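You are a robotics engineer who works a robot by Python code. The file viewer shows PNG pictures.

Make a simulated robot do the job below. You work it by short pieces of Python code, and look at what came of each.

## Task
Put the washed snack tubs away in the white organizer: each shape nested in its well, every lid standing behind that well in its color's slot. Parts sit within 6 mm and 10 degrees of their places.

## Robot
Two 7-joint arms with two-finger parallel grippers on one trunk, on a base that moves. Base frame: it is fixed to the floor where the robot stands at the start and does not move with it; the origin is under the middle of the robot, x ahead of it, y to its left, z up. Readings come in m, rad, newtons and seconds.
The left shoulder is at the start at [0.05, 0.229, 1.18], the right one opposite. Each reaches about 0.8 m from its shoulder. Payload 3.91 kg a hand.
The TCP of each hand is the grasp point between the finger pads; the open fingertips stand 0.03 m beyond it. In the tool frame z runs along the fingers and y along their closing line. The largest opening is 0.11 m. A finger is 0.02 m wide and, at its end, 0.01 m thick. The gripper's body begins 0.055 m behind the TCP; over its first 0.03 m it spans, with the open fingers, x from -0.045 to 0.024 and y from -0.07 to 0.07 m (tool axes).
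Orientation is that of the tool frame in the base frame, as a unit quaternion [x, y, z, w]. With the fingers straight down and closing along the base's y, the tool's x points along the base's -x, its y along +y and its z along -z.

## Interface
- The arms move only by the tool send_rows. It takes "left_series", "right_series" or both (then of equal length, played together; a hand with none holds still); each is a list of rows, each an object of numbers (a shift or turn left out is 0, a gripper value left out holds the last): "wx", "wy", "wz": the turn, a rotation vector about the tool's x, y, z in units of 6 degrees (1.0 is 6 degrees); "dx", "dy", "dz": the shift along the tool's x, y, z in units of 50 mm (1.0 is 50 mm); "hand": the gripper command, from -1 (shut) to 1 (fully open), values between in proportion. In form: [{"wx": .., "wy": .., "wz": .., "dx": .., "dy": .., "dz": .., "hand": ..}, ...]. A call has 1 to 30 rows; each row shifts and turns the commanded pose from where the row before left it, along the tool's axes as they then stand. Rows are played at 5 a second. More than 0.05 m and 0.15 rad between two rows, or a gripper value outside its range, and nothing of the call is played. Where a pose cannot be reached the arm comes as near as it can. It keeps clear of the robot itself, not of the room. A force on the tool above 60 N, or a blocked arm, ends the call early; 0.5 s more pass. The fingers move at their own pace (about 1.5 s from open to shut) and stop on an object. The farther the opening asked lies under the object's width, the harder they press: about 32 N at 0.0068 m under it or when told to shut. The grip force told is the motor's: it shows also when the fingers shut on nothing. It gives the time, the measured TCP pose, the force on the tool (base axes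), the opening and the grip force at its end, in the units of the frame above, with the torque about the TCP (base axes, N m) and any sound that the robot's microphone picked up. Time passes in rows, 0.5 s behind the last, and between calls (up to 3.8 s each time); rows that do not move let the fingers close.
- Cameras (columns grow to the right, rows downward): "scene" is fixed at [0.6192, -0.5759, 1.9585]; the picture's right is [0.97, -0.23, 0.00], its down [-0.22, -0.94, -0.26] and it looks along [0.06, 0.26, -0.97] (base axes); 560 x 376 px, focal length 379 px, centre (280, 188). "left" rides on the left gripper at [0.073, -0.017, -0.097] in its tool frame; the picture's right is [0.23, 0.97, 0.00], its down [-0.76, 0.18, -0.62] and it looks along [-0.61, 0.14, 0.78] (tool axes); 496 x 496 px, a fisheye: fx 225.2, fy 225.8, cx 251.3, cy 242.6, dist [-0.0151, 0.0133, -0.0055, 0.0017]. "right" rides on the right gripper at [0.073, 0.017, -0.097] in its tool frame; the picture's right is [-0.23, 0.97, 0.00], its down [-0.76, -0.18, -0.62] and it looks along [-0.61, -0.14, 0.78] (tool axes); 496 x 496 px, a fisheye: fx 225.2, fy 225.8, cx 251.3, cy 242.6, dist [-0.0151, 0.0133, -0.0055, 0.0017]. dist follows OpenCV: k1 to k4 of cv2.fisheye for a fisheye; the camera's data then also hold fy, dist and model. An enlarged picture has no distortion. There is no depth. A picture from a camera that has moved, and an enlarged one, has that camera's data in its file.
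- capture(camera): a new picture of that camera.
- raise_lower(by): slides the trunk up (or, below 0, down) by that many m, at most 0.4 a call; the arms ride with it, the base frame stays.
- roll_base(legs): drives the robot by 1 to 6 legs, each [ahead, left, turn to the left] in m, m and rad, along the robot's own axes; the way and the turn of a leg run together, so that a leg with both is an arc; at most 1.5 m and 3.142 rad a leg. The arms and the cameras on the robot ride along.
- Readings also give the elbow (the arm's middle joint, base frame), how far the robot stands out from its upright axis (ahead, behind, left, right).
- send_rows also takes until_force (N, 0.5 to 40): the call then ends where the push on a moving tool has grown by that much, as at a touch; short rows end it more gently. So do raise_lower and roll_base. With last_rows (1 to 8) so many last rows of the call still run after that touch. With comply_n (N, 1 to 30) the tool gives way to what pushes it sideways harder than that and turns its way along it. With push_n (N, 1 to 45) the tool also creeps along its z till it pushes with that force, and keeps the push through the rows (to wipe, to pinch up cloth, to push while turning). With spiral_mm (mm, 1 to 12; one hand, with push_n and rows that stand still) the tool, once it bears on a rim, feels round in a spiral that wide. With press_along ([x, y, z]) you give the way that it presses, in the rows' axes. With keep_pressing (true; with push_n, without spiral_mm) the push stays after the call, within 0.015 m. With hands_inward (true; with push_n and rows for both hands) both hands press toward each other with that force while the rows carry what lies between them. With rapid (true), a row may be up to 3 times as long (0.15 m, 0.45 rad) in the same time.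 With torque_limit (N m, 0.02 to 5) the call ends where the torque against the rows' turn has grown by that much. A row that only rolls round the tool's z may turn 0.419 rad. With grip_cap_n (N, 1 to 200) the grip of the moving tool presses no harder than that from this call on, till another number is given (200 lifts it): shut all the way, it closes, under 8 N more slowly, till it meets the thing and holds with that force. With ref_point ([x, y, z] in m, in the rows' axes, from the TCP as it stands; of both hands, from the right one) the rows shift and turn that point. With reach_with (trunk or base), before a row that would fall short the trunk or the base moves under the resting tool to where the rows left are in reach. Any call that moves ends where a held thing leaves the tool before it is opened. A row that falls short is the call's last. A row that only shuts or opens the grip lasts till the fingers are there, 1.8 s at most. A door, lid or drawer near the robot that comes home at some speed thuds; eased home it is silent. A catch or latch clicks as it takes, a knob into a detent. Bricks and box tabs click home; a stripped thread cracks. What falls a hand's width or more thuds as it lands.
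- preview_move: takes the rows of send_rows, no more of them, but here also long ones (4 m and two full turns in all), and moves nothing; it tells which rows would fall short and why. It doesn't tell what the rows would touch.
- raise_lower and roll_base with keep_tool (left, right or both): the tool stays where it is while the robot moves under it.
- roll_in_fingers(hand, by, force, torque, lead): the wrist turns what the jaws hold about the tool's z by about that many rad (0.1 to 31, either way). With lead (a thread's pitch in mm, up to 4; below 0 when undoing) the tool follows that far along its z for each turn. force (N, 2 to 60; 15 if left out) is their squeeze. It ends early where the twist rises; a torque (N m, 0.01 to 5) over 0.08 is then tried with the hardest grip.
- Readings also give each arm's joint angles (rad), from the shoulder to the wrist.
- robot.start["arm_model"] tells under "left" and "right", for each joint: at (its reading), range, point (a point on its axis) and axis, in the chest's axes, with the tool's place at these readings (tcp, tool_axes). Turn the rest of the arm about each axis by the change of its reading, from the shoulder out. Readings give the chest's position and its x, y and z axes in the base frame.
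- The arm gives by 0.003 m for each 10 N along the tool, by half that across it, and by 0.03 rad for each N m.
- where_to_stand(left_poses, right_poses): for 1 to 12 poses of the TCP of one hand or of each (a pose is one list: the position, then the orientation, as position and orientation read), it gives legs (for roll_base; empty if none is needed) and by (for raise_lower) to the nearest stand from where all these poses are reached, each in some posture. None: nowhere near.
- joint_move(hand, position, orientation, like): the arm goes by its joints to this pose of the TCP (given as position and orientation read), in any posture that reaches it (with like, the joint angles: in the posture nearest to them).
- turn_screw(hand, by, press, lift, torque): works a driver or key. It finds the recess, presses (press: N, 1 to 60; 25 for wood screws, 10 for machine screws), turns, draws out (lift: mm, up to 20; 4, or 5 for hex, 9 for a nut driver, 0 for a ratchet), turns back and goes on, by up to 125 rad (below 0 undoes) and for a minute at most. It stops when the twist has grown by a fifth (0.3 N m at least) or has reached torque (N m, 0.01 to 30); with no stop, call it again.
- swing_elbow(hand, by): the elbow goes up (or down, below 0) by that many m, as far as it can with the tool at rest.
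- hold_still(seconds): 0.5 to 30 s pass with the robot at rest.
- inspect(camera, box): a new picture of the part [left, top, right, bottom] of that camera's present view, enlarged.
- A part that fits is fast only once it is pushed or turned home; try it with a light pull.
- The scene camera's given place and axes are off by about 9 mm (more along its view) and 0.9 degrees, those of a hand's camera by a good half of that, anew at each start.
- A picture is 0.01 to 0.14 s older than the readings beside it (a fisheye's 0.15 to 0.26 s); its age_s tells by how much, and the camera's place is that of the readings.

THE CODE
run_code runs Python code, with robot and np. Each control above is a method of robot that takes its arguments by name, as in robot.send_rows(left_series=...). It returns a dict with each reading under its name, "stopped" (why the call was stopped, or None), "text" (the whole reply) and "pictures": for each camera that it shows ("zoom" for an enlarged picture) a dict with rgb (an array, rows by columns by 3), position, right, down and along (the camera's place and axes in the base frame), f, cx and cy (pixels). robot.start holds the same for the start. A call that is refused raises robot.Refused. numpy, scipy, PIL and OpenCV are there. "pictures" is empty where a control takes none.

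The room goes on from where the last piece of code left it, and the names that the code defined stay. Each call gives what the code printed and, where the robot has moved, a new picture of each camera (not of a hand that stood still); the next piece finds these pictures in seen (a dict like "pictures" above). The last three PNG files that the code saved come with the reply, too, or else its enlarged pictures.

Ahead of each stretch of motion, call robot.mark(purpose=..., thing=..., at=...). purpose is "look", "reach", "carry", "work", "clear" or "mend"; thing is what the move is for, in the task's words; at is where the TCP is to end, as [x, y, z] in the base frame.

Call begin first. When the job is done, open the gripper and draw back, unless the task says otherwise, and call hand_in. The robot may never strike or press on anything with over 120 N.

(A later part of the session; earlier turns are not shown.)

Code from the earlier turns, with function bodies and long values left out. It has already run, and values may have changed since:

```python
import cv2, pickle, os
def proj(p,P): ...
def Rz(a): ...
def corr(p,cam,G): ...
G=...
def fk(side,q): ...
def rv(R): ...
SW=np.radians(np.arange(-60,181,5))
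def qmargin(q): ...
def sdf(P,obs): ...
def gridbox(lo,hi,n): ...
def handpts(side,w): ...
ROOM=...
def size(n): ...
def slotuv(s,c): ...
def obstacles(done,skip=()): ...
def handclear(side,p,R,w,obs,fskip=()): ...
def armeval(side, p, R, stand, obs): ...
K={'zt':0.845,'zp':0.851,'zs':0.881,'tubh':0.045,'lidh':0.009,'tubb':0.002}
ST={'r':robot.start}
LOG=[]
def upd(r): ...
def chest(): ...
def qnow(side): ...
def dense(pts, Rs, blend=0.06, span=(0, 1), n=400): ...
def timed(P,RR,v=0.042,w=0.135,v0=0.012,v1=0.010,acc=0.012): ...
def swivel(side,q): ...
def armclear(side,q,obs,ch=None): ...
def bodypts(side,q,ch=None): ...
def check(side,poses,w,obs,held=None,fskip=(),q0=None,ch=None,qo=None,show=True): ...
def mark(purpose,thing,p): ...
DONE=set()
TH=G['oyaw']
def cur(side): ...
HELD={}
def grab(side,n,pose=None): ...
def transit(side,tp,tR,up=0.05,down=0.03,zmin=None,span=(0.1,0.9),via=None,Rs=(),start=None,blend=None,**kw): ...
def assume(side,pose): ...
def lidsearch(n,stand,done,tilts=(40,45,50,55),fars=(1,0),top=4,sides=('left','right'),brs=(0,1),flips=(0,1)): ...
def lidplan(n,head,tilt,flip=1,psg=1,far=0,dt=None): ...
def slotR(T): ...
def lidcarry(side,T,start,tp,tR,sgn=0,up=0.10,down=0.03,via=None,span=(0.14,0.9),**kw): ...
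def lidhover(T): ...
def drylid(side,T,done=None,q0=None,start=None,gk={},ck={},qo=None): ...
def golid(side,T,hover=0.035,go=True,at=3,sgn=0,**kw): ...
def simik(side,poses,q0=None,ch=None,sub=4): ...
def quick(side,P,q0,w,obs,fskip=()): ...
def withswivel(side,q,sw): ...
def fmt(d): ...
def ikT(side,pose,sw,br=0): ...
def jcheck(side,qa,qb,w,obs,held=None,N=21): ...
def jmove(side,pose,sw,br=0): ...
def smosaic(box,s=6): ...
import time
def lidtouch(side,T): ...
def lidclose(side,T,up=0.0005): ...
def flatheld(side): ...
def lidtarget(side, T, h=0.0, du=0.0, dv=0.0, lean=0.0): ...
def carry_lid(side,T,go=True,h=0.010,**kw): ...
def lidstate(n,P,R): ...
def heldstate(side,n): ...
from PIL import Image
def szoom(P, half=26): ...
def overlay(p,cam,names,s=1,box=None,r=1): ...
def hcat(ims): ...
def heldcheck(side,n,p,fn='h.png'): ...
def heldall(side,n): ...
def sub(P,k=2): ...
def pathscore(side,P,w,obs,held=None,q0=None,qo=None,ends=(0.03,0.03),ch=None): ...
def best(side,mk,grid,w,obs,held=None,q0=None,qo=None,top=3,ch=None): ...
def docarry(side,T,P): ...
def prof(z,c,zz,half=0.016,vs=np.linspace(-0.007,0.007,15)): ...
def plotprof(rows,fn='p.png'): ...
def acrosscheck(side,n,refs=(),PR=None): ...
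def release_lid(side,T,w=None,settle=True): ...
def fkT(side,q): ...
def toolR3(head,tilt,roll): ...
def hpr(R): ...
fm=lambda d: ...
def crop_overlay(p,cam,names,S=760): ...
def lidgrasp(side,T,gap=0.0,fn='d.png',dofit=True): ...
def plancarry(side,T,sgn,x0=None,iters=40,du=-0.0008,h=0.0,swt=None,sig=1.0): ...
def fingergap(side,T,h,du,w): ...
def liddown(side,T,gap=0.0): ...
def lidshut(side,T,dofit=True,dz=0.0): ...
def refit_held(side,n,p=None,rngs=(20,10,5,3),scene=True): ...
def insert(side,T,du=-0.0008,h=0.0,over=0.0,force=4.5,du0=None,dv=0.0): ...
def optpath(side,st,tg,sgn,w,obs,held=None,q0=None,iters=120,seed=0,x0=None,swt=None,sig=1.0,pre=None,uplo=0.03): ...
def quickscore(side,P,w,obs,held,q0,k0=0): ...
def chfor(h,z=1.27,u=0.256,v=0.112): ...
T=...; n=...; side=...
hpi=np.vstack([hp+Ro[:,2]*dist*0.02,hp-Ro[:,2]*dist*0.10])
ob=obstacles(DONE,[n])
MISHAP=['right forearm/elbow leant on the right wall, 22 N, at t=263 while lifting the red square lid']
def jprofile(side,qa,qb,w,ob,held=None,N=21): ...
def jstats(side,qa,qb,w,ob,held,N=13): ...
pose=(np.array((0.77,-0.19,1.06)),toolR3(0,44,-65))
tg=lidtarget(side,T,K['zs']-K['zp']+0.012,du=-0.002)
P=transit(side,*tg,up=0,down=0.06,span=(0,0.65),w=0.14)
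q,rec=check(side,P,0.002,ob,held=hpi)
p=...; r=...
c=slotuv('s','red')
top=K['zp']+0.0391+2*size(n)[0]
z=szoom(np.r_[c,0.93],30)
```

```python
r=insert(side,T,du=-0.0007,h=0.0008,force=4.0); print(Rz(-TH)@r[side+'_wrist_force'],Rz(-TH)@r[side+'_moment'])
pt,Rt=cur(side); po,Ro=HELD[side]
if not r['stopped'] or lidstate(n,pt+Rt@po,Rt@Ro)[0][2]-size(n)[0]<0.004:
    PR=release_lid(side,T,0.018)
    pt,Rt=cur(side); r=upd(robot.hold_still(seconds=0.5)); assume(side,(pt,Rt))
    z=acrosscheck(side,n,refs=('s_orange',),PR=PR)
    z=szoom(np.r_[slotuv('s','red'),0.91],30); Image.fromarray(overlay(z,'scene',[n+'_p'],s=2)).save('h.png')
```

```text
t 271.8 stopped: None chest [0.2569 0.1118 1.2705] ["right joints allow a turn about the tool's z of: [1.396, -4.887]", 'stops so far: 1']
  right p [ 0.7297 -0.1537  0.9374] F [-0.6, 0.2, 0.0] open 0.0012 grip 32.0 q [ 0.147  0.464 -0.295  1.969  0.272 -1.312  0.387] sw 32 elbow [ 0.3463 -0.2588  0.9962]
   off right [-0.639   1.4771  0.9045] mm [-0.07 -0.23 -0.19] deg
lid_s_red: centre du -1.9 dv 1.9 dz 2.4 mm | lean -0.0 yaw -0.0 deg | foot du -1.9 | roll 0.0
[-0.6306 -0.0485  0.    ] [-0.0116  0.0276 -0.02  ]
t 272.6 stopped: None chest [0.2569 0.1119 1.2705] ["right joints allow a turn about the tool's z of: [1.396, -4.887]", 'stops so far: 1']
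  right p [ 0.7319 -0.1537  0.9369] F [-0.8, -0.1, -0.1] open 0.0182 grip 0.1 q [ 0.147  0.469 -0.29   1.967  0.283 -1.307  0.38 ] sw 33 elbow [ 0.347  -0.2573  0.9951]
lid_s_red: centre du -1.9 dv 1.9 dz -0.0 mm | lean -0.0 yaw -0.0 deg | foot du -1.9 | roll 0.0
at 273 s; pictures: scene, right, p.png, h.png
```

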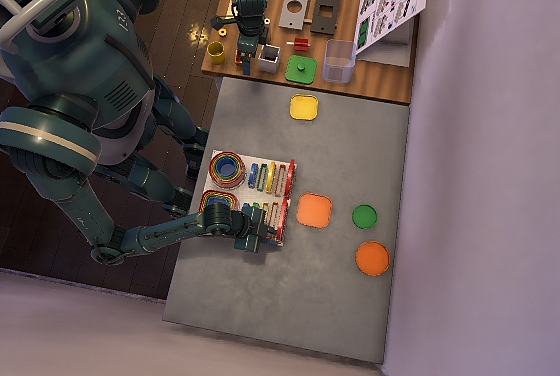

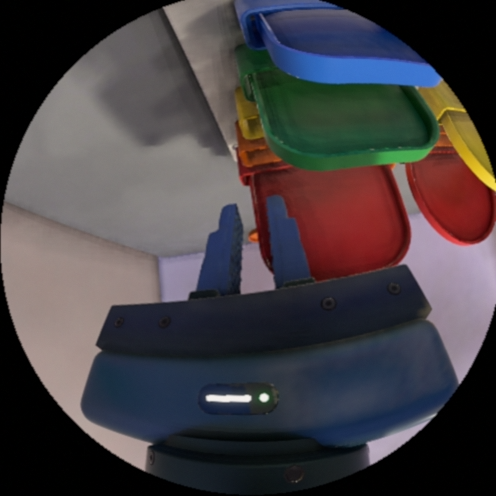

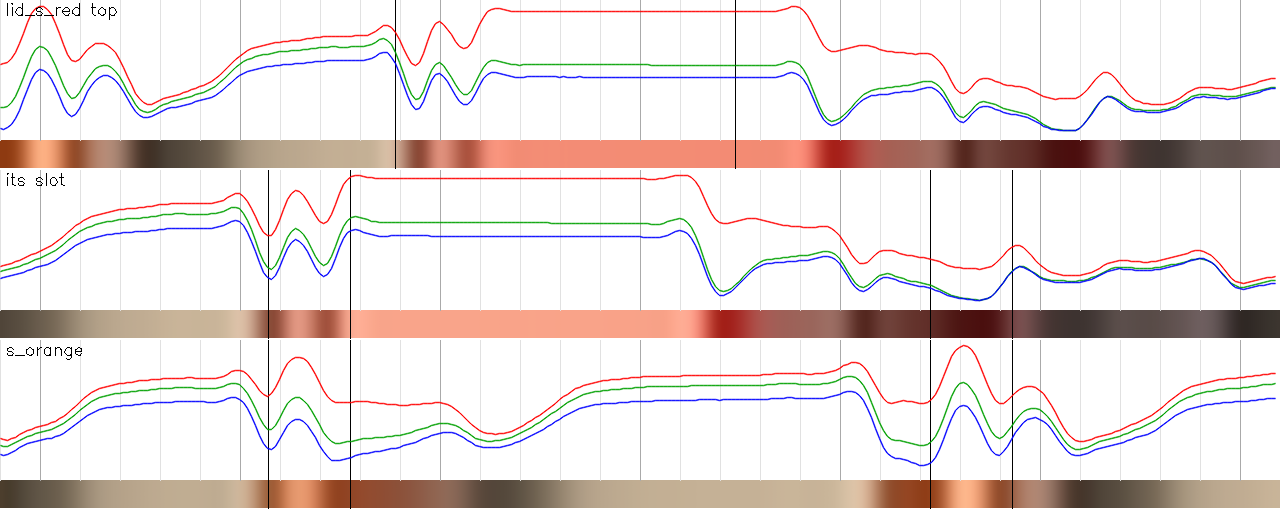

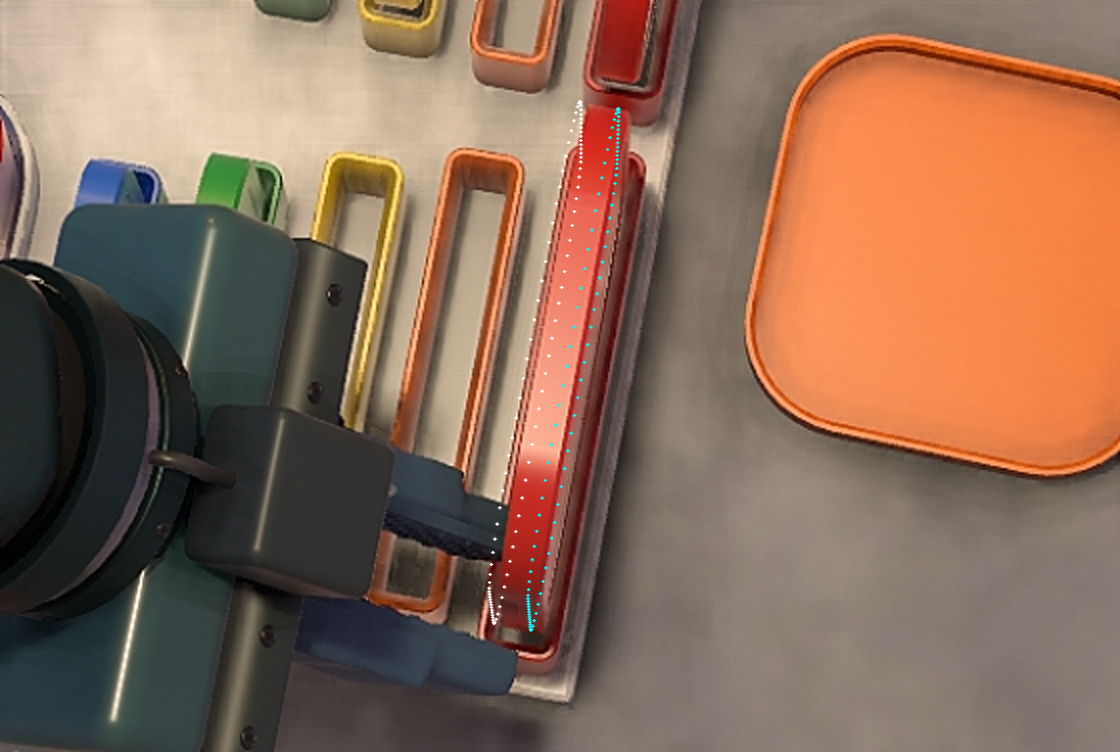

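```python
rr=robot.preview_move(right_series=[{'dz':-0.2}]); print({k:v for k,v in rr.items() if k!='pictures'})
for i,(s,P_,q0,ch,q1,ch1) in enumerate(LOG):
    if len(P_)<9: continue
    qs=simik(s,P_,q0,ch,sub=2); Q=np.array([q for q,e in qs]); M=qmargin(Q); j=M.min(0).argmin(); M2=M.copy(); M2[:,3]=9; j2=M2.min(0).argmin()
    tor=min(armclear(s,q,ROOM,ch)[2] for q in Q)
    d=swivel(s,q1)-swivel(s,Q[-1])
    if abs(d)>2 or M2.min()<0.45 or tor<0.05: print(i,s[0],len(P_),'sw0 %.0f pred %.0f got %.0f | d %.0f'%(swivel(s,q0),swivel(s,Q[-1]),swivel(s,q1),d),'| q4m %.2f | jm %.2f q%d@%d | tor %.3f | min|q6| %.2f q2 %.2f..%.2f'%(M[:,3].min(),M2.min(),j2+1,M2[:,j2].argmin(),tor,abs(Q[:,5]).min(),Q[:,1].min(),Q[:,1].max()))
```

```text
{'stopped': None, 'text': 'every row is in reach', 'every row is in reach': ''}
0 l 10 sw0 92 pred 91 got 91 | d -1 | q4m 0.48 | jm 0.25 q6@0 | tor 0.144 | min|q6| 1.51 q2 0.17..0.82
1 r 14 sw0 -107 pred -43 got -140 | d -97 | q4m 0.19 | jm 0.03 q2@12 | tor 0.065 | min|q6| 1.53 q2 -0.37..-0.07
3 l 16 sw0 92 pred 82 got 83 | d 1 | q4m 0.74 | jm 0.23 q2@15 | tor 0.099 | min|q6| 1.27 q2 -0.17..0.59
4 l 13 sw0 83 pred 83 got 83 | d 0 | q4m 1.06 | jm 0.21 q2@0 | tor 0.097 | min|q6| 1.34 q2 -0.19..-0.16
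5 l 21 sw0 83 pred 80 got 80 | d 1 | q4m 0.85 | jm 0.25 q2@0 | tor 0.099 | min|q6| 1.33 q2 -0.15..0.24
7 l 17 sw0 80 pred 77 got 76 | d -1 | q4m 0.78 | jm 0.18 q2@16 | tor 0.093 | min|q6| 1.25 q2 -0.22..0.23
8 l 13 sw0 76 pred 76 got 76 | d 0 | q4m 1.07 | jm 0.16 q2@12 | tor 0.086 | min|q6| 1.33 q2 -0.24..-0.22
9 l 22 sw0 76 pred 75 got 74 | d -1 | q4m 0.75 | jm 0.16 q2@1 | tor 0.086 | min|q6| 0.85 q2 -0.24..0.43
11 l 22 sw0 73 pred 65 got 65 | d 0 | q4m 0.35 | jm 0.31 q5@18 | tor 0.057 | min|q6| 0.77 q2 0.26..0.59
12 l 14 sw0 65 pred 64 got 64 | d -0 | q4m 0.37 | jm 0.14 q5@13 | tor 0.044 | min|q6| 1.09 q2 0.32..0.36
13 l 17 sw0 64 pred 96 got 96 | d -1 | q4m 0.13 | jm 0.14 q5@0 | tor 0.044 | min|q6| 1.10 q2 0.36..1.10
14 r 13 sw0 44 pred 46 got 46 | d -0 | q4m 0.90 | jm 0.26 q6@0 | tor 0.167 | min|q6| 1.47 q2 0.64..0.69
16 r 19 sw0 46 pred 41 got 41 | d 0 | q4m 0.20 | jm 0.24 q6@14 | tor 0.135 | min|q6| 1.39 q2 0.54..0.70
17 r 13 sw0 41 pred 42 got 42 | d 0 | q4m 0.20 | jm 0.25 q6@0 | tor 0.133 | min|q6| 1.61 q2 0.54..0.57
18 r 21 sw0 42 pred 45 got 45 | d 0 | q4m 0.24 | jm 0.18 q6@12 | tor 0.134 | min|q6| 1.60 q2 0.56..0.63
27 r 9 sw0 45 pred 46 got 46 | d -0 | q4m 0.75 | jm 0.34 q6@0 | tor 0.172 | min|q6| 1.57 q2 0.58..0.62
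28 r 19 sw0 46 pred 55 got 68 | d 14 | q4m 0.23 | jm 0.03 q6@14 | tor 0.155 | min|q6| 1.58 q2 0.51..0.77
29 r 13 sw0 68 pred 69 got 69 | d -0 | q4m 0.24 | jm 0.23 q6@0 | tor 0.185 | min|q6| 1.66 q2 0.90..0.90
33 r 13 sw0 49 pred 50 got 50 | d 0 | q4m 0.30 | jm 0.32 q6@0 | tor 0.151 | min|q6| 1.58 q2 0.75..0.78
34 r 15 sw0 50 pred 38 got 38 | d 0 | q4m 0.36 | jm 0.28 q6@7 | tor 0.151 | min|q6| 1.58 q2 0.40..0.76
36 r 16 sw0 38 pred 49 got 54 | d 5 | q4m 0.29 | jm 0.21 q6@6 | tor 0.151 | min|q6| 1.59 q2 0.37..0.78
37 r 13 sw0 54 pred 55 got 55 | d 0 | q4m 0.28 | jm 0.37 q6@0 | tor 0.161 | min|q6| 1.54 q2 0.83..0.86
38 r 24 sw0 55 pred 28 got 28 | d 0 | q4m 0.34 | jm 0.38 q6@3 | tor 0.154 | min|q6| 1.03 q2 0.42..0.85
40 r 25 sw0 27 pred 39 got 38 | d -0 | q4m 0.23 | jm 0.39 q6@18 | tor 0.132 | min|q6| 0.91 q2 0.39..0.65
41 r 13 sw0 38 pred 39 got 40 | d 1 | q4m 0.24 | jm 0.41 q6@0 | tor 0.128 | min|q6| 1.48 q2 0.56..0.58
42 r 26 sw0 40 pred 70 got 71 | d 1 | q4m 0.27 | jm 0.38 q6@6 | tor 0.129 | min|q6| 0.62 q2 0.58..0.70
45 r 33 sw0 70 pred 1 got -2 | d -3 | q4m 0.23 | jm 0.34 q6@26 | tor 0.028 | min|q6| 0.54 q2 0.02..0.64
46 r 14 sw0 -2 pred -2 got -2 | d -0 | q4m 0.25 | jm 0.38 q2@2 | tor 0.014 | min|q6| 1.41 q2 -0.02..-0.01
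47 r 9 sw0 -2 pred -2 got -2 | d 0 | q4m 0.30 | jm 0.38 q2@0 | tor 0.014 | min|q6| 1.41 q2 -0.02..-0.01
49 r 33 sw0 -2 pred 74 got 75 | d 1 | q4m 0.18 | jm 0.20 q6@5 | tor 0.015 | min|q6| 0.44 q2 -0.02..0.81
51 r 33 sw0 73 pred 1 got 1 | d 0 | q4m 0.10 | jm 0.12 q6@25 | tor 0.027 | min|q6| 0.36 q2 0.02..0.80
52 r 12 sw0 1 pred 1 got 1 | d 0 | q4m 0.17 | jm 0.40 q6@0 | tor 0.026 | min|q6| 1.46 q2 0.03..0.04
53 r 10 sw0 1 pred 5 got 6 | d 0 | q4m 0.12 | jm 0.28 q6@4 | tor 0.026 | min|q6| 1.47 q2 0.04..0.10
55 r 27 sw0 43 pred 44 got 43 | d -0 | q4m 0.12 | jm 0.28 q6@19 | tor 0.075 | min|q6| 1.48 q2 0.38..0.78
56 r 10 sw0 43 pred 43 got 43 | d -0 | q4m 0.30 | jm 0.40 q6@0 | tor 0.073 | min|q6| 1.53 q2 0.50..0.51
57 r 11 sw0 43 pred 52 got 52 | d 0 | q4m 0.19 | jm 0.27 q6@4 | tor 0.074 | min|q6| 1.48 q2 0.49..0.70
62 l 12 sw0 109 pred 109 got 110 | d 0 | q4m 0.75 | jm 0.43 q5@11 | tor 0.143 | min|q6| 1.22 q2 0.12..0.13
63 l 23 sw0 110 pred 96 got 97 | d 0 | q4m 0.58 | jm 0.43 q5@1 | tor 0.143 | min|q6| 1.22 q2 0.11..0.52
65 l 22 sw0 97 pred 110 got 111 | d 0 | q4m 0.45 | jm 0.33 q2@19 | tor 0.113 | min|q6| 1.17 q2 -0.07..0.65
66 l 12 sw0 111 pred 111 got 111 | d 0 | q4m 0.81 | jm 0.30 q2@11 | tor 0.117 | min|q6| 1.26 q2 -0.10..-0.07
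67 l 18 sw0 111 pred 103 got 103 | d 0 | q4m 0.23 | jm 0.29 q2@0 | tor 0.116 | min|q6| 1.24 q2 -0.11..1.09
68 r 12 sw0 60 pred 58 got 58 | d 0 | q4m 0.46 | jm 0.44 q7@9 | tor 0.140 | min|q6| 0.65 q2 0.71..0.77
70 r 33 sw0 58 pred -10 got 83 | d 93 | q4m 0.34 | jm 0.21 q6@23 | tor 0.021 | min|q6| 0.65 q2 -0.14..0.81
at 273 s; pictures: scene
```

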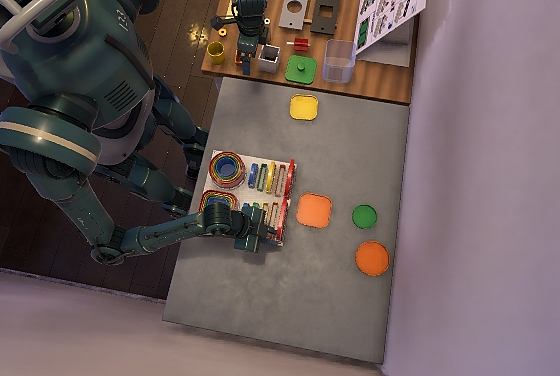

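```python
src25='''
def quickscore(side,P,w,obs,held,q0,k0=0):
    qs=simik(side,P,q0,sub=2); cl=cb=arm=tor=jm=wall=tuck=oth=1; err=0; j4=1; k0=k0 or 0
    o='left' if side=='right' else 'right'; PO=bodypts(o,qnow(o))[::3]; c,Rc=chest()
    for i,((p,R),(q,e)) in enumerate(zip(P,qs)):
        f,b=handpts(side,w if np.isscalar(w) else (w[0] if i<=w[2] else max(w[0],w[1]))); f=f[::2]; X=f if held is None else np.vstack([f,held[::2]])
        a=armclear(side,q,obs); arm=min(arm,a[0]); tor=min(tor,a[2]); m=qmargin(q); j4=min(j4,m[3]); m[3]=1; jm=min(jm,m.min()); err=max(err,e)
        wall=min(wall,(Rc@fk(side,q)[2][3]+c)[1]+0.452-0.068); tuck=min(tuck,q[1]+0.3*np.clip((q[0]-0.3)/0.7,0,1))
        B=b[:,:3]@R.T+p; cb=min(cb,(sdf(B,obs)-b[:,3:]).min()); Y=X@R.T+p
        oth=min(oth,(np.linalg.norm(np.vstack([B[::3],Y[::6]])[:,None]-PO[None,:,:3],axis=2)-PO[None,:,3]).min())
        if i<k0 or any(np.linalg.norm((p-e[0])[:2])<0.002 and np.linalg.norm(rv(R.T@e[1]))<0.02 and p[2]-e[0][2]<0.12 for e in (P[0],P[-1])): continue
        d=sdf(Y,obs).min(); e=min(np.linalg.norm(p-x[0])+0.1*np.linalg.norm(rv(R.T@x[1])) for x in (P[0],P[-1]))
        cl=min(cl,d/min(1,max(0.25,e/(0.06 if not k0 else 0.12))))
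    s=dict(N=len(P)-1,cl=cl,body=cb,arm=arm,wall=wall,tor=tor,tuck=tuck,oth=oth,jm=jm,j4=j4,err=err,sw=swivel(side,qs[-1][0]),q=qs[-1][0])
    s['pen']=max(0,0.024-cl)*2000+max(0,0.02-cb)*1000+max(0,0.035-arm)*1000+max(0,0.07-wall)*300+max(0,0.035-tor)*400+max(0,0.06-tuck)*100+max(0,0.07-oth)*300+max(0,0.25-jm)*100+max(0,0.12-j4)*150+err*1000
    return s
CH={'o':None}
def chest():
    if CH['o'] is not None: return CH['o']
    r=ST['r']; return Rz(-TH)@np.array(r['chest position']),Rz(-TH)@np.array(r['chest axes']).T
def cycle(side,n,args,st,q0,done,sg1,sg2,w0,pre=None,it=40,x1=None,x2=None,**kw):
    T=lidplan(n,*args,**kw); hov=(T['pk'][0]+[0,0,0.035],T['pk'][1]); print('==',n,args,sg1,sg2,[round(x,3) if not isinstance(x,str) else x for x in handclear(side,*T['pk'],T['w'],obstacles(done,[n]),('table',))])
    o1=optpath(side,st,hov,sg1,(w0,T['w'],6),obstacles(done),q0=q0,x0=x1 or [0.11,0.06,0.2,0.9],pre=pre,iters=it)
    q1=simik(side,[hov,T['pk']],q0=o1[1]['q'])[-1][0]; print('   pick q',q1.round(2),armclear(side,q1,obstacles(done)))
    old=HELD.get(side); grab(side,n,T['pk']); hp=heldall(side,n); tg=lidtarget(side,T,K['zs']-K['zp']+0.010); seat=lidtarget(side,T,0.001); HELD[side]=old
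    o2=optpath(side,T['pk'],tg,sg2,2*size(n)[0],obstacles(done,[n]),held=hp,q0=q1,x0=x2 or [0.14,0.10,0.15,0.85],iters=it)
    q2=simik(side,[tg,seat],q0=o2[1]['q'])[-1][0]; print('   seat q',q2.round(2),[round(x,3) if not isinstance(x,str) else x for x in handclear(side,*seat,2*size(n)[0],obstacles(done,[n]))],armclear(side,q2,obstacles(done)))
    return dict(T=T,o1=o1,o2=o2,seat=seat,q=q2)
'''
exec(src25)
side='right'; st=cur(side); pre=np.array([-0.018,0,0.008])
cA=cycle(side,'lid_s_yellow',(95,52),st,None,DONE,1,-1,0.018,pre=pre,x1=[0.11,0.08,0.2,0.9,0,0,0.02],it=60)
```

```text
== lid_s_yellow (95, 52) 1 -1 [np.float64(-0.008), 'lid_r_red', np.float64(0.078), 'side']
  59.4 [ 0.1   0.08  0.04  0.97 -0.04 -0.07  0.05 -0.26  0.45 -0.04  0.22  0.1   0.05] N 23 cl 0.038 body 0.019 arm 0.024 wall 0.084 tor 0.076 tuck 0.064 oth 0.108 jm 0.042 j4 0.407 err 0.000 sw 35.737 pen 32.157 [ 0.85 -0.17 -0.92  0.74  1.43 -1.06  1.86]
   pick q [ 0.85 -0.24 -0.9   0.54  1.47 -1.02  1.69] (np.float64(-0.0030562759763777606), 'lid_r_red', np.float64(0.06675269395599726))
  125.3 [0.11 0.12 0.04 0.93 0.03 0.   0.01 0.18 0.11 0.1  0.03 0.2  0.36] N 22 cl 0.029 body -0.008 arm -0.003 wall 0.011 tor 0.067 tuck -0.002 oth 0.121 jm 0.161 j4 0.232 err 0.000 sw 77.874 pen 98.977 [ 0.81  0.95 -1.32  2.2   0.37 -1.28  1.27]
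   seat q [ 0.75  0.92 -1.35  2.13  0.28 -1.2   1.3 ] [np.float64(0.019), 'tub_s_blue', np.float64(0.006), 'lid_s_green'] (np.float64(0.021148533660400315), 'wallR', np.float64(0.18447973141102175))
at 273 s; pictures: none, as the robot has not moved
```

```python
def raised(st,pre,up,fw=0.0):
    return timed(*dense([st[0],st[0]+pre,st[0]+pre+[0,0,up*0.7],st[0]+pre+[fw,0,up]],[st[1],st[1]],blend=[0.006,0.03]),v=0.04,acc=0.009,v0=0.002,v1=0.008)
CH['o']=None; Pr=raised(st,pre,0.10,0.02); qr,rec=check(side,Pr,0.018,obstacles(DONE)); print([round(r_[0][2],3) for r_ in rec])
t0=time.time()
CH['o']=chfor(14); s1=fkT(side,qr); print(s1[0],hpr(s1[1])); dn=set(DONE)
for a in ((-30,52),(30,52),(45,52)):
    c1=cycle(side,'lid_r_green',a,s1,qr,dn,-1,1,0.018,x1=[0.03,0.05,0.04,0.9,0.02,0,0.02],it=25,dt=0.0)
CH['o']=None; print(time.time()-t0)
```

```text
right 7 rows | body 0.033 tub_s_blue@0 | fing -0.007 lid_s_red@0 | arm 0.110 tub_s_green@0 | torso 0.114 @1 | other 0.342 @0 | jm 0.351 q6@7 | err 0.000
   swivel [32, 33, 31] 31 q_end [ 0.35  0.48 -0.25  2.13  0.4  -1.66  0.4 ]
[np.float64(-0.007), np.float64(-0.002), np.float64(0.01), np.float64(0.011), np.float64(0.018), np.float64(0.033), np.float64(0.043), np.float64(0.049)]
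[ 0.7878 -0.0001  1.0456] [17.7701 38.0998  0.2906]
== lid_r_green (-30, 52) -1 1 [np.float64(0.025), 'lid_s_orange', np.float64(0.035), 'lid_r_orange']
  24.4 [ 0.03  0.05  0.04  0.9   0.02  0.    0.02  0.    0.    0.    0.    0.   -0.01] N 23 cl 0.075 body 0.054 arm 0.046 wall 0.176 tor 0.129 tuck 0.505 oth 0.343 jm 0.281 j4 0.378 err 0.000 sw 75.565 pen 0.002 [ 1.02  0.41 -1.32  0.94  0.19 -1.18 -1.51]
   pick q [ 0.99  0.34 -1.33  0.79  0.16 -1.09 -1.47] (np.float64(0.019713897951926476), 'lid_r_red', np.float64(0.14735121819817865))
  82.4 [ 0.14  0.11  0.15  0.88 -0.   -0.01  0.01  0.    0.28  0.    0.    0.   -0.2 ] N 28 cl 0.024 body 0.025 arm 0.020 wall 0.107 tor 0.105 tuck 0.636 oth 0.259 jm 0.032 j4 0.033 err 0.000 sw 61.875 pen 50.118 [ 0.52  0.82 -1.21  2.35  0.1  -1.68  1.51]
   seat q [ 0.47  0.81 -1.25  2.26  0.02 -1.58  1.54] [np.float64(0.016), 'tub_r_green', np.float64(0.004), 'slot_r_green'] (np.float64(0.09780793839207196), 'tub_r_blue', np.float64(0.10455722051210568))
== lid_r_green (30, 52) -1 1 [np.float64(0.024), 'lid_s_orange', np.float64(0.014), 'lid_r_orange']
  33.6 [ 0.04  0.06  0.04  0.85  0.01 -0.01  0.02 -0.01  0.05  0.21  0.07 -0.35 -0.36] N 31 cl 0.073 body 0.037 arm 0.059 wall 0.090 tor 0.129 tuck 0.505 oth 0.343 jm 0.312 j4 0.376 err 0.000 sw 116.477 pen 0.143 [ 1.33  0.75 -2.02  1.08  1.01 -0.05 -2.41]
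   pick q [ 1.24  0.69 -2.01  0.95  1.01  0.02 -2.41] (np.float64(0.03223366372490505), 'lid_s_red', np.float64(0.18777363862324292))
  65.5 [ 0.13  0.1   0.15  0.86  0.03 -0.01  0.05  0.15  0.51 -0.15  0.    0.06 -0.26] N 35 cl 0.036 body 0.024 arm 0.032 wall 0.073 tor 0.105 tuck 0.986 oth 0.259 jm 0.181 j4 0.034 err 0.003 sw 76.842 pen 25.597 [ 0.87  0.86 -1.58  2.35  0.21 -1.64  1.75]
   seat q [ 0.81  0.84 -1.63  2.26  0.13 -1.57  1.78] [np.float64(0.016), 'tub_r_green', np.float64(0.004), 'slot_r_green'] (np.float64(0.09781015138662823), 'tub_r_blue', np.float64(0.1045593489477865))
== lid_r_green (45, 52) -1 1 [np.float64(0.026), 'table', np.float64(0.015), 'lid_r_orange']
  34.1 [ 0.03  0.05  0.07  0.86  0.02  0.    0.01 -0.01  0.16  0.21  0.   -0.35 -0.01] N 32 cl 0.066 body 0.036 arm 0.041 wall 0.080 tor 0.129 tuck 0.505 oth 0.343 jm 0.288 j4 0.378 err 0.000 sw 127.995 pen 0.026 [ 1.38  0.68 -2.21  0.87  0.3   0.36 -1.72]
   pick q [ 1.25  0.61 -2.14  0.71  0.32  0.41 -1.77] (np.float64(0.0463383380611659), 'lid_s_red', np.float64(0.18301914774636635))
  73.0 [ 0.13  0.12  0.08  0.85  0.07 -0.01  0.04 -0.15  0.21  0.    0.   -0.   -0.2 ] N 34 cl 0.053 body 0.026 arm 0.046 wall 0.073 tor 0.105 tuck 0.915 oth 0.259 jm 0.104 j4 0.034 err 0.007 sw 81.262 pen 34.120 [ 0.97  0.86 -1.69  2.35  0.24 -1.63  1.82]
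   seat q [ 0.92  0.83 -1.74  2.26  0.16 -1.56  1.85] [np.float64(0.016), 'tub_r_green', np.float64(0.004), 'slot_r_green'] (np.float64(0.09781070393569231), 'tub_r_blue', np.float64(0.10455980351384263))
56.341251850128174
at 273 s; pictures: none, as the robot has not moved
```

```python
pt,Rt=cur(side); z=szoom(pt+[-0.06,0,0.05],42); im=cv2.resize(np.array(z['rgb']),None,fx=2.4,fy=2.4,interpolation=cv2.INTER_CUBIC); q=corr(z,'scene',G)
def dl(a,b,col):
    P_=(np.linspace(a,b,40)@Rt.T+pt)@Rz(TH).T; U=(proj(q,P_)+0.5)*2.4-0.5
    for x in U: cv2.circle(im,(int(x[0]),int(x[1])),1,col,-1)
for y in (-0.07,0.07):
    for x in (-0.024,0.024): dl((x,y,-0.055),(x,y,-0.125),(255,255,255) if x<0 else (0,255,255))
for zz in (-0.055,-0.085,-0.11): dl((-0.024,-0.07,zz),(-0.024,0.07,zz),(255,255,0))
Image.fromarray(im).save('a.png')
pl_=robot.inspect(camera='left',box=[0,100,200,330])['pictures']['zoom']; Image.fromarray(cv2.resize(np.array(pl_['rgb']),None,fx=2,fy=2)).save('b.png')
```

```text
at 273 s; pictures: a.png, b.png
```

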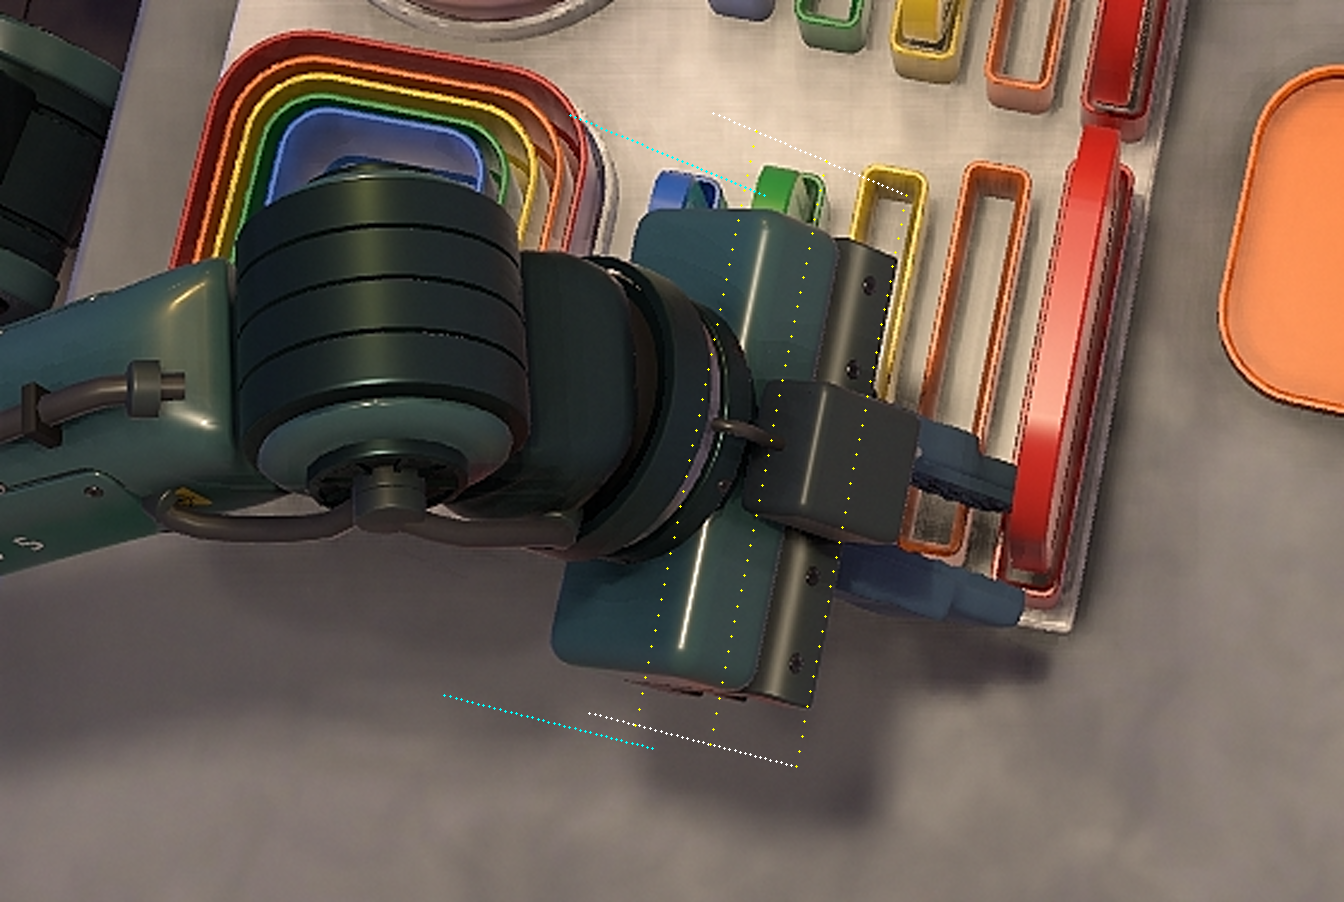

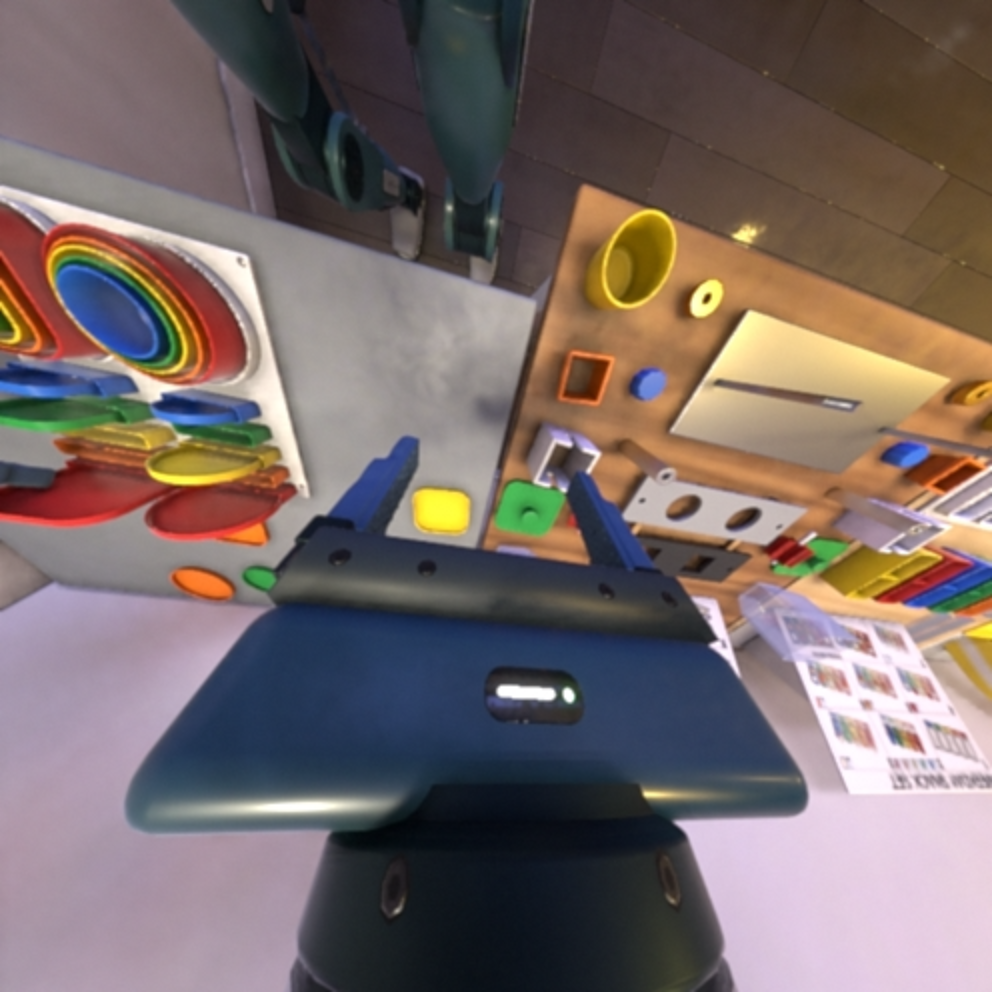

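```python
a=robot.inspect(camera='left',box=[432,270,496,360])['pictures']['zoom']['rgb']
Image.fromarray(cv2.resize(np.array(a)[::-1,::-1],None,fx=2.4,fy=2.4,interpolation=cv2.INTER_CUBIC)).save('a.png')
b=robot.inspect(camera='scene',box=[345,0,435,62])['pictures']['zoom']['rgb']
Image.fromarray(cv2.resize(np.array(b),None,fx=2.4,fy=2.4,interpolation=cv2.INTER_CUBIC)).save('b.png')
```

```text
at 273 s; pictures: a.png, b.png
```

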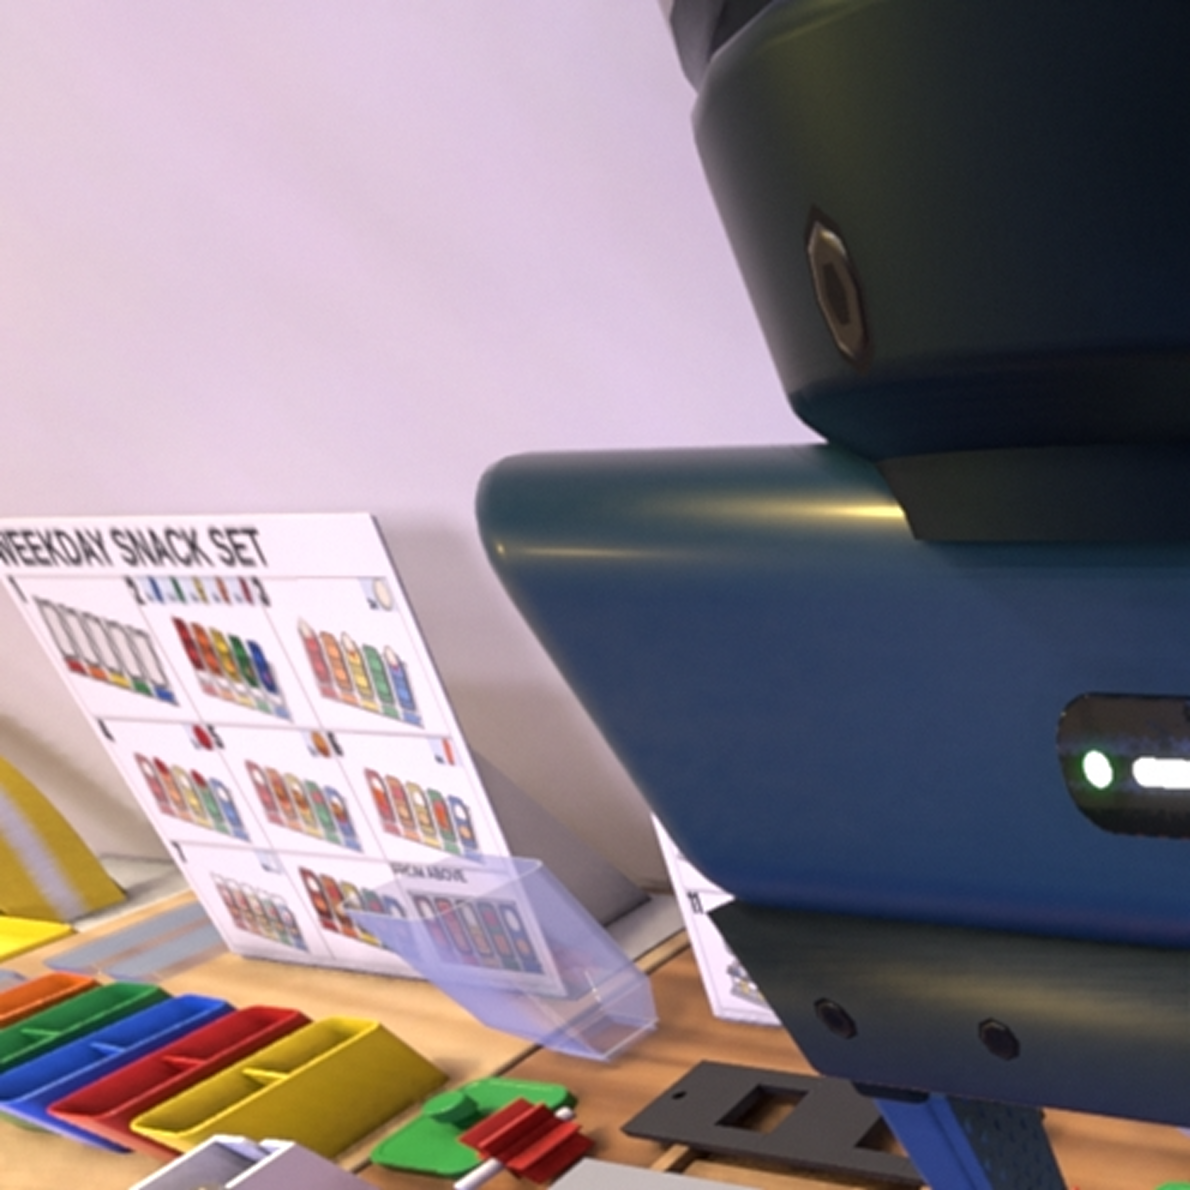

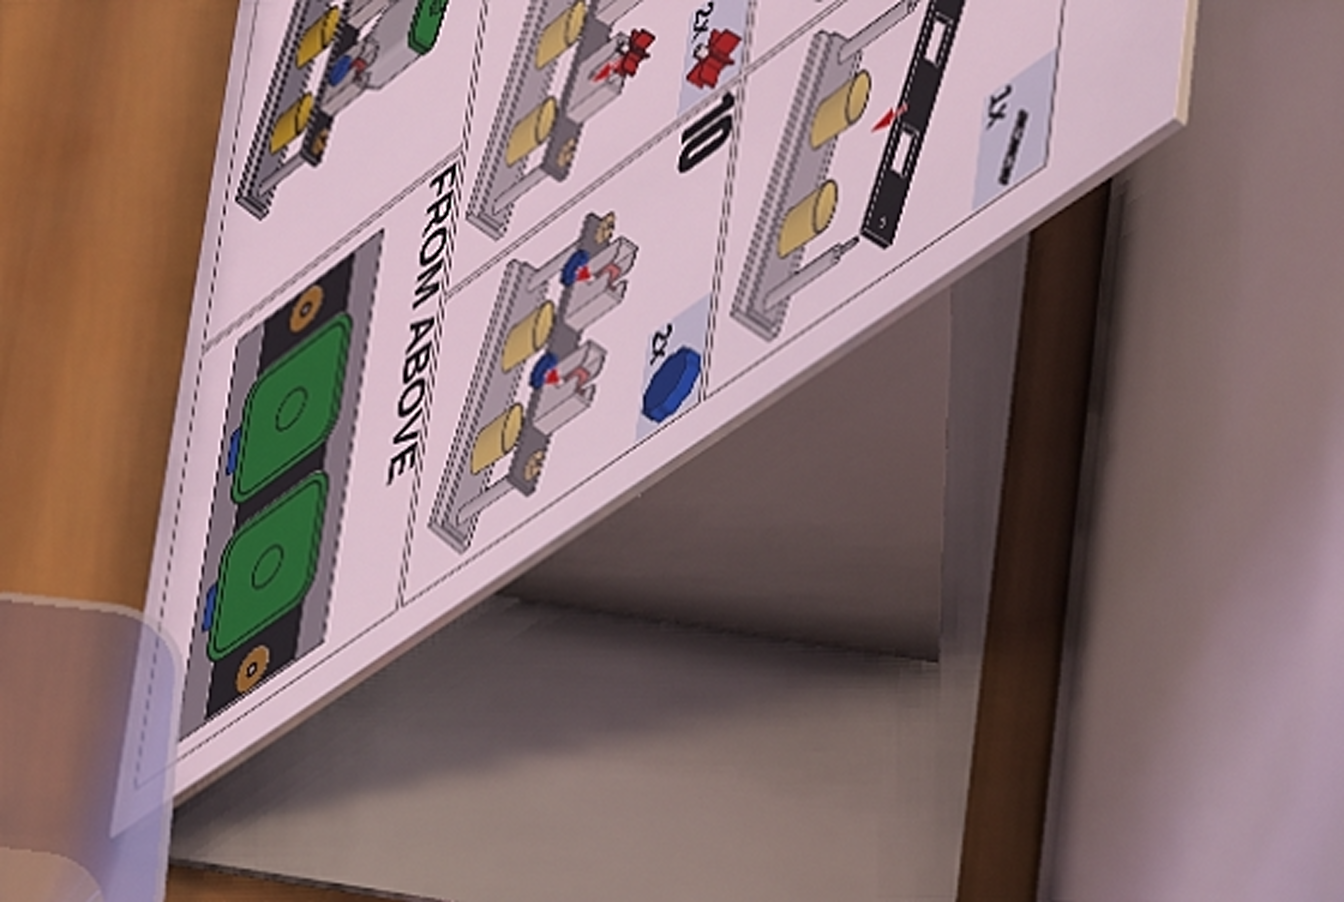

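```python
def handpts(side,w):
    sy=-1 if side=='left' else 1
    f=np.vstack([gridbox((-.01,w/2,.01),(.01,w/2+.010,.03),(3,2,4)),gridbox((-.01,w/2,-.055),(.01,w/2+.015,.008),(2,2,7))])
    f=np.vstack([f,f*[1,-1,1]]); y=max(0.058,w/2+0.017)
    b=np.vstack([gridbox((-.024,-.058,-.11),(.024,.058,-.055),(3,9,3)),gridbox((-.045,-.016,-.1),(-.045,.016,-.055),(1,3,3)),gridbox((-.013,-y,-.075),(.013,y,-.055),(2,2,2))])
    sp=np.array([[.083,sy*.019,-.108,.022],[.055,sy*.012,-.125,.012],[0,0,-.135,.042],[0,0,-.19,.055]])
    return f,np.vstack([np.c_[b,np.zeros(len(b))],sp])
dn0=set(DONE)
for stand in [(0.256,0.112,np.radians(h),z) for h,z in ((4,1.27),(7,1.27),(9,1.27))]:
    print('== stand',np.degrees(stand[2]).round(),stand[3])
    for nm in ('lid_r_green','lid_r_orange','lid_s_orange','lid_s_yellow'):
        res=lidsearch(nm,stand,dn0,tilts=(45,50,55),sides=('right',),brs=(0,),flips=(1,),fars=(0,),top=5)
        print(' ',nm,[[round(float(x[0])),x[2],x[7],x[10],x[11],x[12],x[13],float(x[14]),float(x[15])] for x in res])
T=lidplan('lid_s_orange',88,50); print(handclear(side,*T['pk'],0.11,obstacles(DONE,['lid_s_orange']),('table',)))
for h in (-3.3,4,7,9):
    e=armeval(side,*T['pk'],(0.256,0.112,np.radians(h),1.27),obstacles(DONE,['lid_s_orange']))
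    if e is not None:
        print(h,'q4',np.degrees(e['q'][0,0,3]).round())
        for i in range(12,40,4): print('   ',round(np.degrees(SW[i])),e['q'][i,0].round(2),e['env'][i].round(3),e['jm'][i,0].round(2))
```

```text
== stand 4.0 1.27
  lid_r_green [[32, 50, 30, (-60, 115), (0, 120), 33, 123, 0.029, 0.014], [18, 50, -15, (45, 135), (0, 120), 35, 123, 0.025, 0.014], [8, 50, 15, (60, 135), (0, 120), 42, 123, 0.025, 0.014], [2, 50, 0, (65, 135), (0, 120), 43, 123, 0.023, 0.014], [-26, 55, 30, (90, 100), (0, 125), 35, 123, 0.021, 0.023]]
  lid_r_orange []
  lid_s_orange []
  lid_s_yellow [[37, 50, 5, (15, 100), (0, 115), 65, 127, 0.029, 0.013], [37, 55, 5, (15, 100), (0, 115), 64, 126, 0.021, 0.027]]
== stand 7.0 1.27
  lid_r_green [[40, 50, 30, (-60, 115), (0, 120), 40, 125, 0.029, 0.014], [23, 50, -30, (-55, 135), (0, 120), 23, 125, 0.029, 0.014], [13, 50, -15, (55, 135), (0, 120), 42, 125, 0.025, 0.014], [8, 50, 15, (60, 135), (0, 120), 48, 125, 0.025, 0.014], [2, 50, 0, (65, 135), (0, 120), 49, 125, 0.023, 0.014]]
  lid_r_orange [[26, 55, -15, (-45, 140), (0, 125), 28, 117, 0.021, 0.025], [21, 50, -15, (-45, 140), (0, 125), 23, 118, 0.029, 0.011], [13, 55, 0, (45, 140), (0, 125), 31, 117, 0.021, 0.025], [4, 50, 0, (50, 140), (0, 125), 27, 118, 0.029, 0.011]]
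  lid_s_orange []
  lid_s_yellow [[37, 50, 5, (10, 110), (0, 115), 68, 129, 0.029, 0.013], [37, 55, 5, (10, 110), (0, 115), 67, 128, 0.021, 0.027]]
== stand 9.0 1.27
  lid_r_green [[40, 50, 30, (25, 115), (-5, 120), 45, 127, 0.029, 0.014], [31, 50, -30, (-45, 135), (-5, 120), 31, 127, 0.029, 0.014], [28, 55, 45, (-60, 95), (-5, 120), 26, 126, 0.021, 0.023], [27, 50, 45, (-60, 105), (-5, 120), 26, 127, 0.029, 0.014], [13, 50, -15, (55, 135), (-5, 120), 47, 127, 0.025, 0.014]]
  lid_r_orange [[29, 50, -15, (-25, 140), (0, 125), 31, 120, 0.029, 0.011], [26, 55, 15, (-60, 105), (0, 125), 28, 119, 0.021, 0.025], [22, 55, -15, (40, 140), (0, 125), 34, 119, 0.021, 0.025], [22, 50, 15, (-60, 115), (0, 125), 24, 120, 0.029, 0.011], [15, 50, 0, (45, 140), (0, 125), 33, 120, 0.029, 0.011]]
  lid_s_orange []
  lid_s_yellow [[37, 50, 5, (5, 120), (0, 115), 70, 130, 0.029, 0.013], [37, 55, 5, (5, 115), (0, 115), 69, 130, 0.021, 0.027]]
(np.float64(0.005454248450531335), 'lid_s_red', np.float64(0.005916924582820116), 'plate')
4 q4 38.0
    0 [ 0.76  0.18  0.19  0.66  0.86 -1.6   1.37] 0.021 0.36
    20 [ 0.75  0.29 -0.14  0.66  1.19 -1.51  1.43] 0.025 0.36
    40 [ 0.79  0.4  -0.49  0.66  1.51 -1.39  1.45] 0.031 0.36
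    60 [ 0.87  0.49 -0.85  0.66  1.85 -1.28  1.44] 0.036 0.36
    80 [ 0.98  0.54 -1.23  0.66  2.19 -1.18  1.38] 0.041 0.36
    100 [ 1.1   0.56 -1.63  0.66  2.56 -1.1   1.29] 0.046 0.3
    120 [ 1.23  0.53 -2.03  0.66  2.95 -1.05  1.17] 0.049 -0.09
7 q4 44.0
    0 [ 0.68  0.21  0.25  0.77  0.86 -1.64  1.39] 0.019 0.36
    20 [ 0.67  0.34 -0.07  0.77  1.18 -1.53  1.46] 0.024 0.47
    40 [ 0.71  0.46 -0.41  0.77  1.5  -1.4   1.49] 0.03 0.47
    60 [ 0.79  0.57 -0.78  0.77  1.83 -1.27  1.48] 0.037 0.47
    80 [ 0.92  0.64 -1.17  0.77  2.17 -1.15  1.42] 0.043 0.47
    100 [ 1.08  0.67 -1.6   0.77  2.54 -1.05  1.32] 0.048 0.32
    120 [ 1.23  0.64 -2.02  0.77  2.94 -1.    1.17] 0.052 -0.08
9 q4 48.0
    0 [ 0.64  0.23  0.29  0.83  0.86 -1.67  1.41] 0.017 0.34
    20 [ 0.62  0.36 -0.02  0.83  1.18 -1.54  1.48] 0.023 0.46
    40 [ 0.65  0.5  -0.36  0.83  1.5  -1.4   1.52] 0.03 0.53
    60 [ 0.74  0.62 -0.72  0.83  1.82 -1.26  1.5 ] 0.037 0.53
    80 [ 0.87  0.7  -1.13  0.83  2.16 -1.13  1.44] 0.044 0.53
    100 [ 1.05  0.73 -1.57  0.83  2.53 -1.03  1.33] 0.049 0.33
    120 [ 1.23  0.7  -2.01  0.83  2.93 -0.97  1.17] 0.052 -0.07
at 273 s; pictures: none, as the robot has not moved
```

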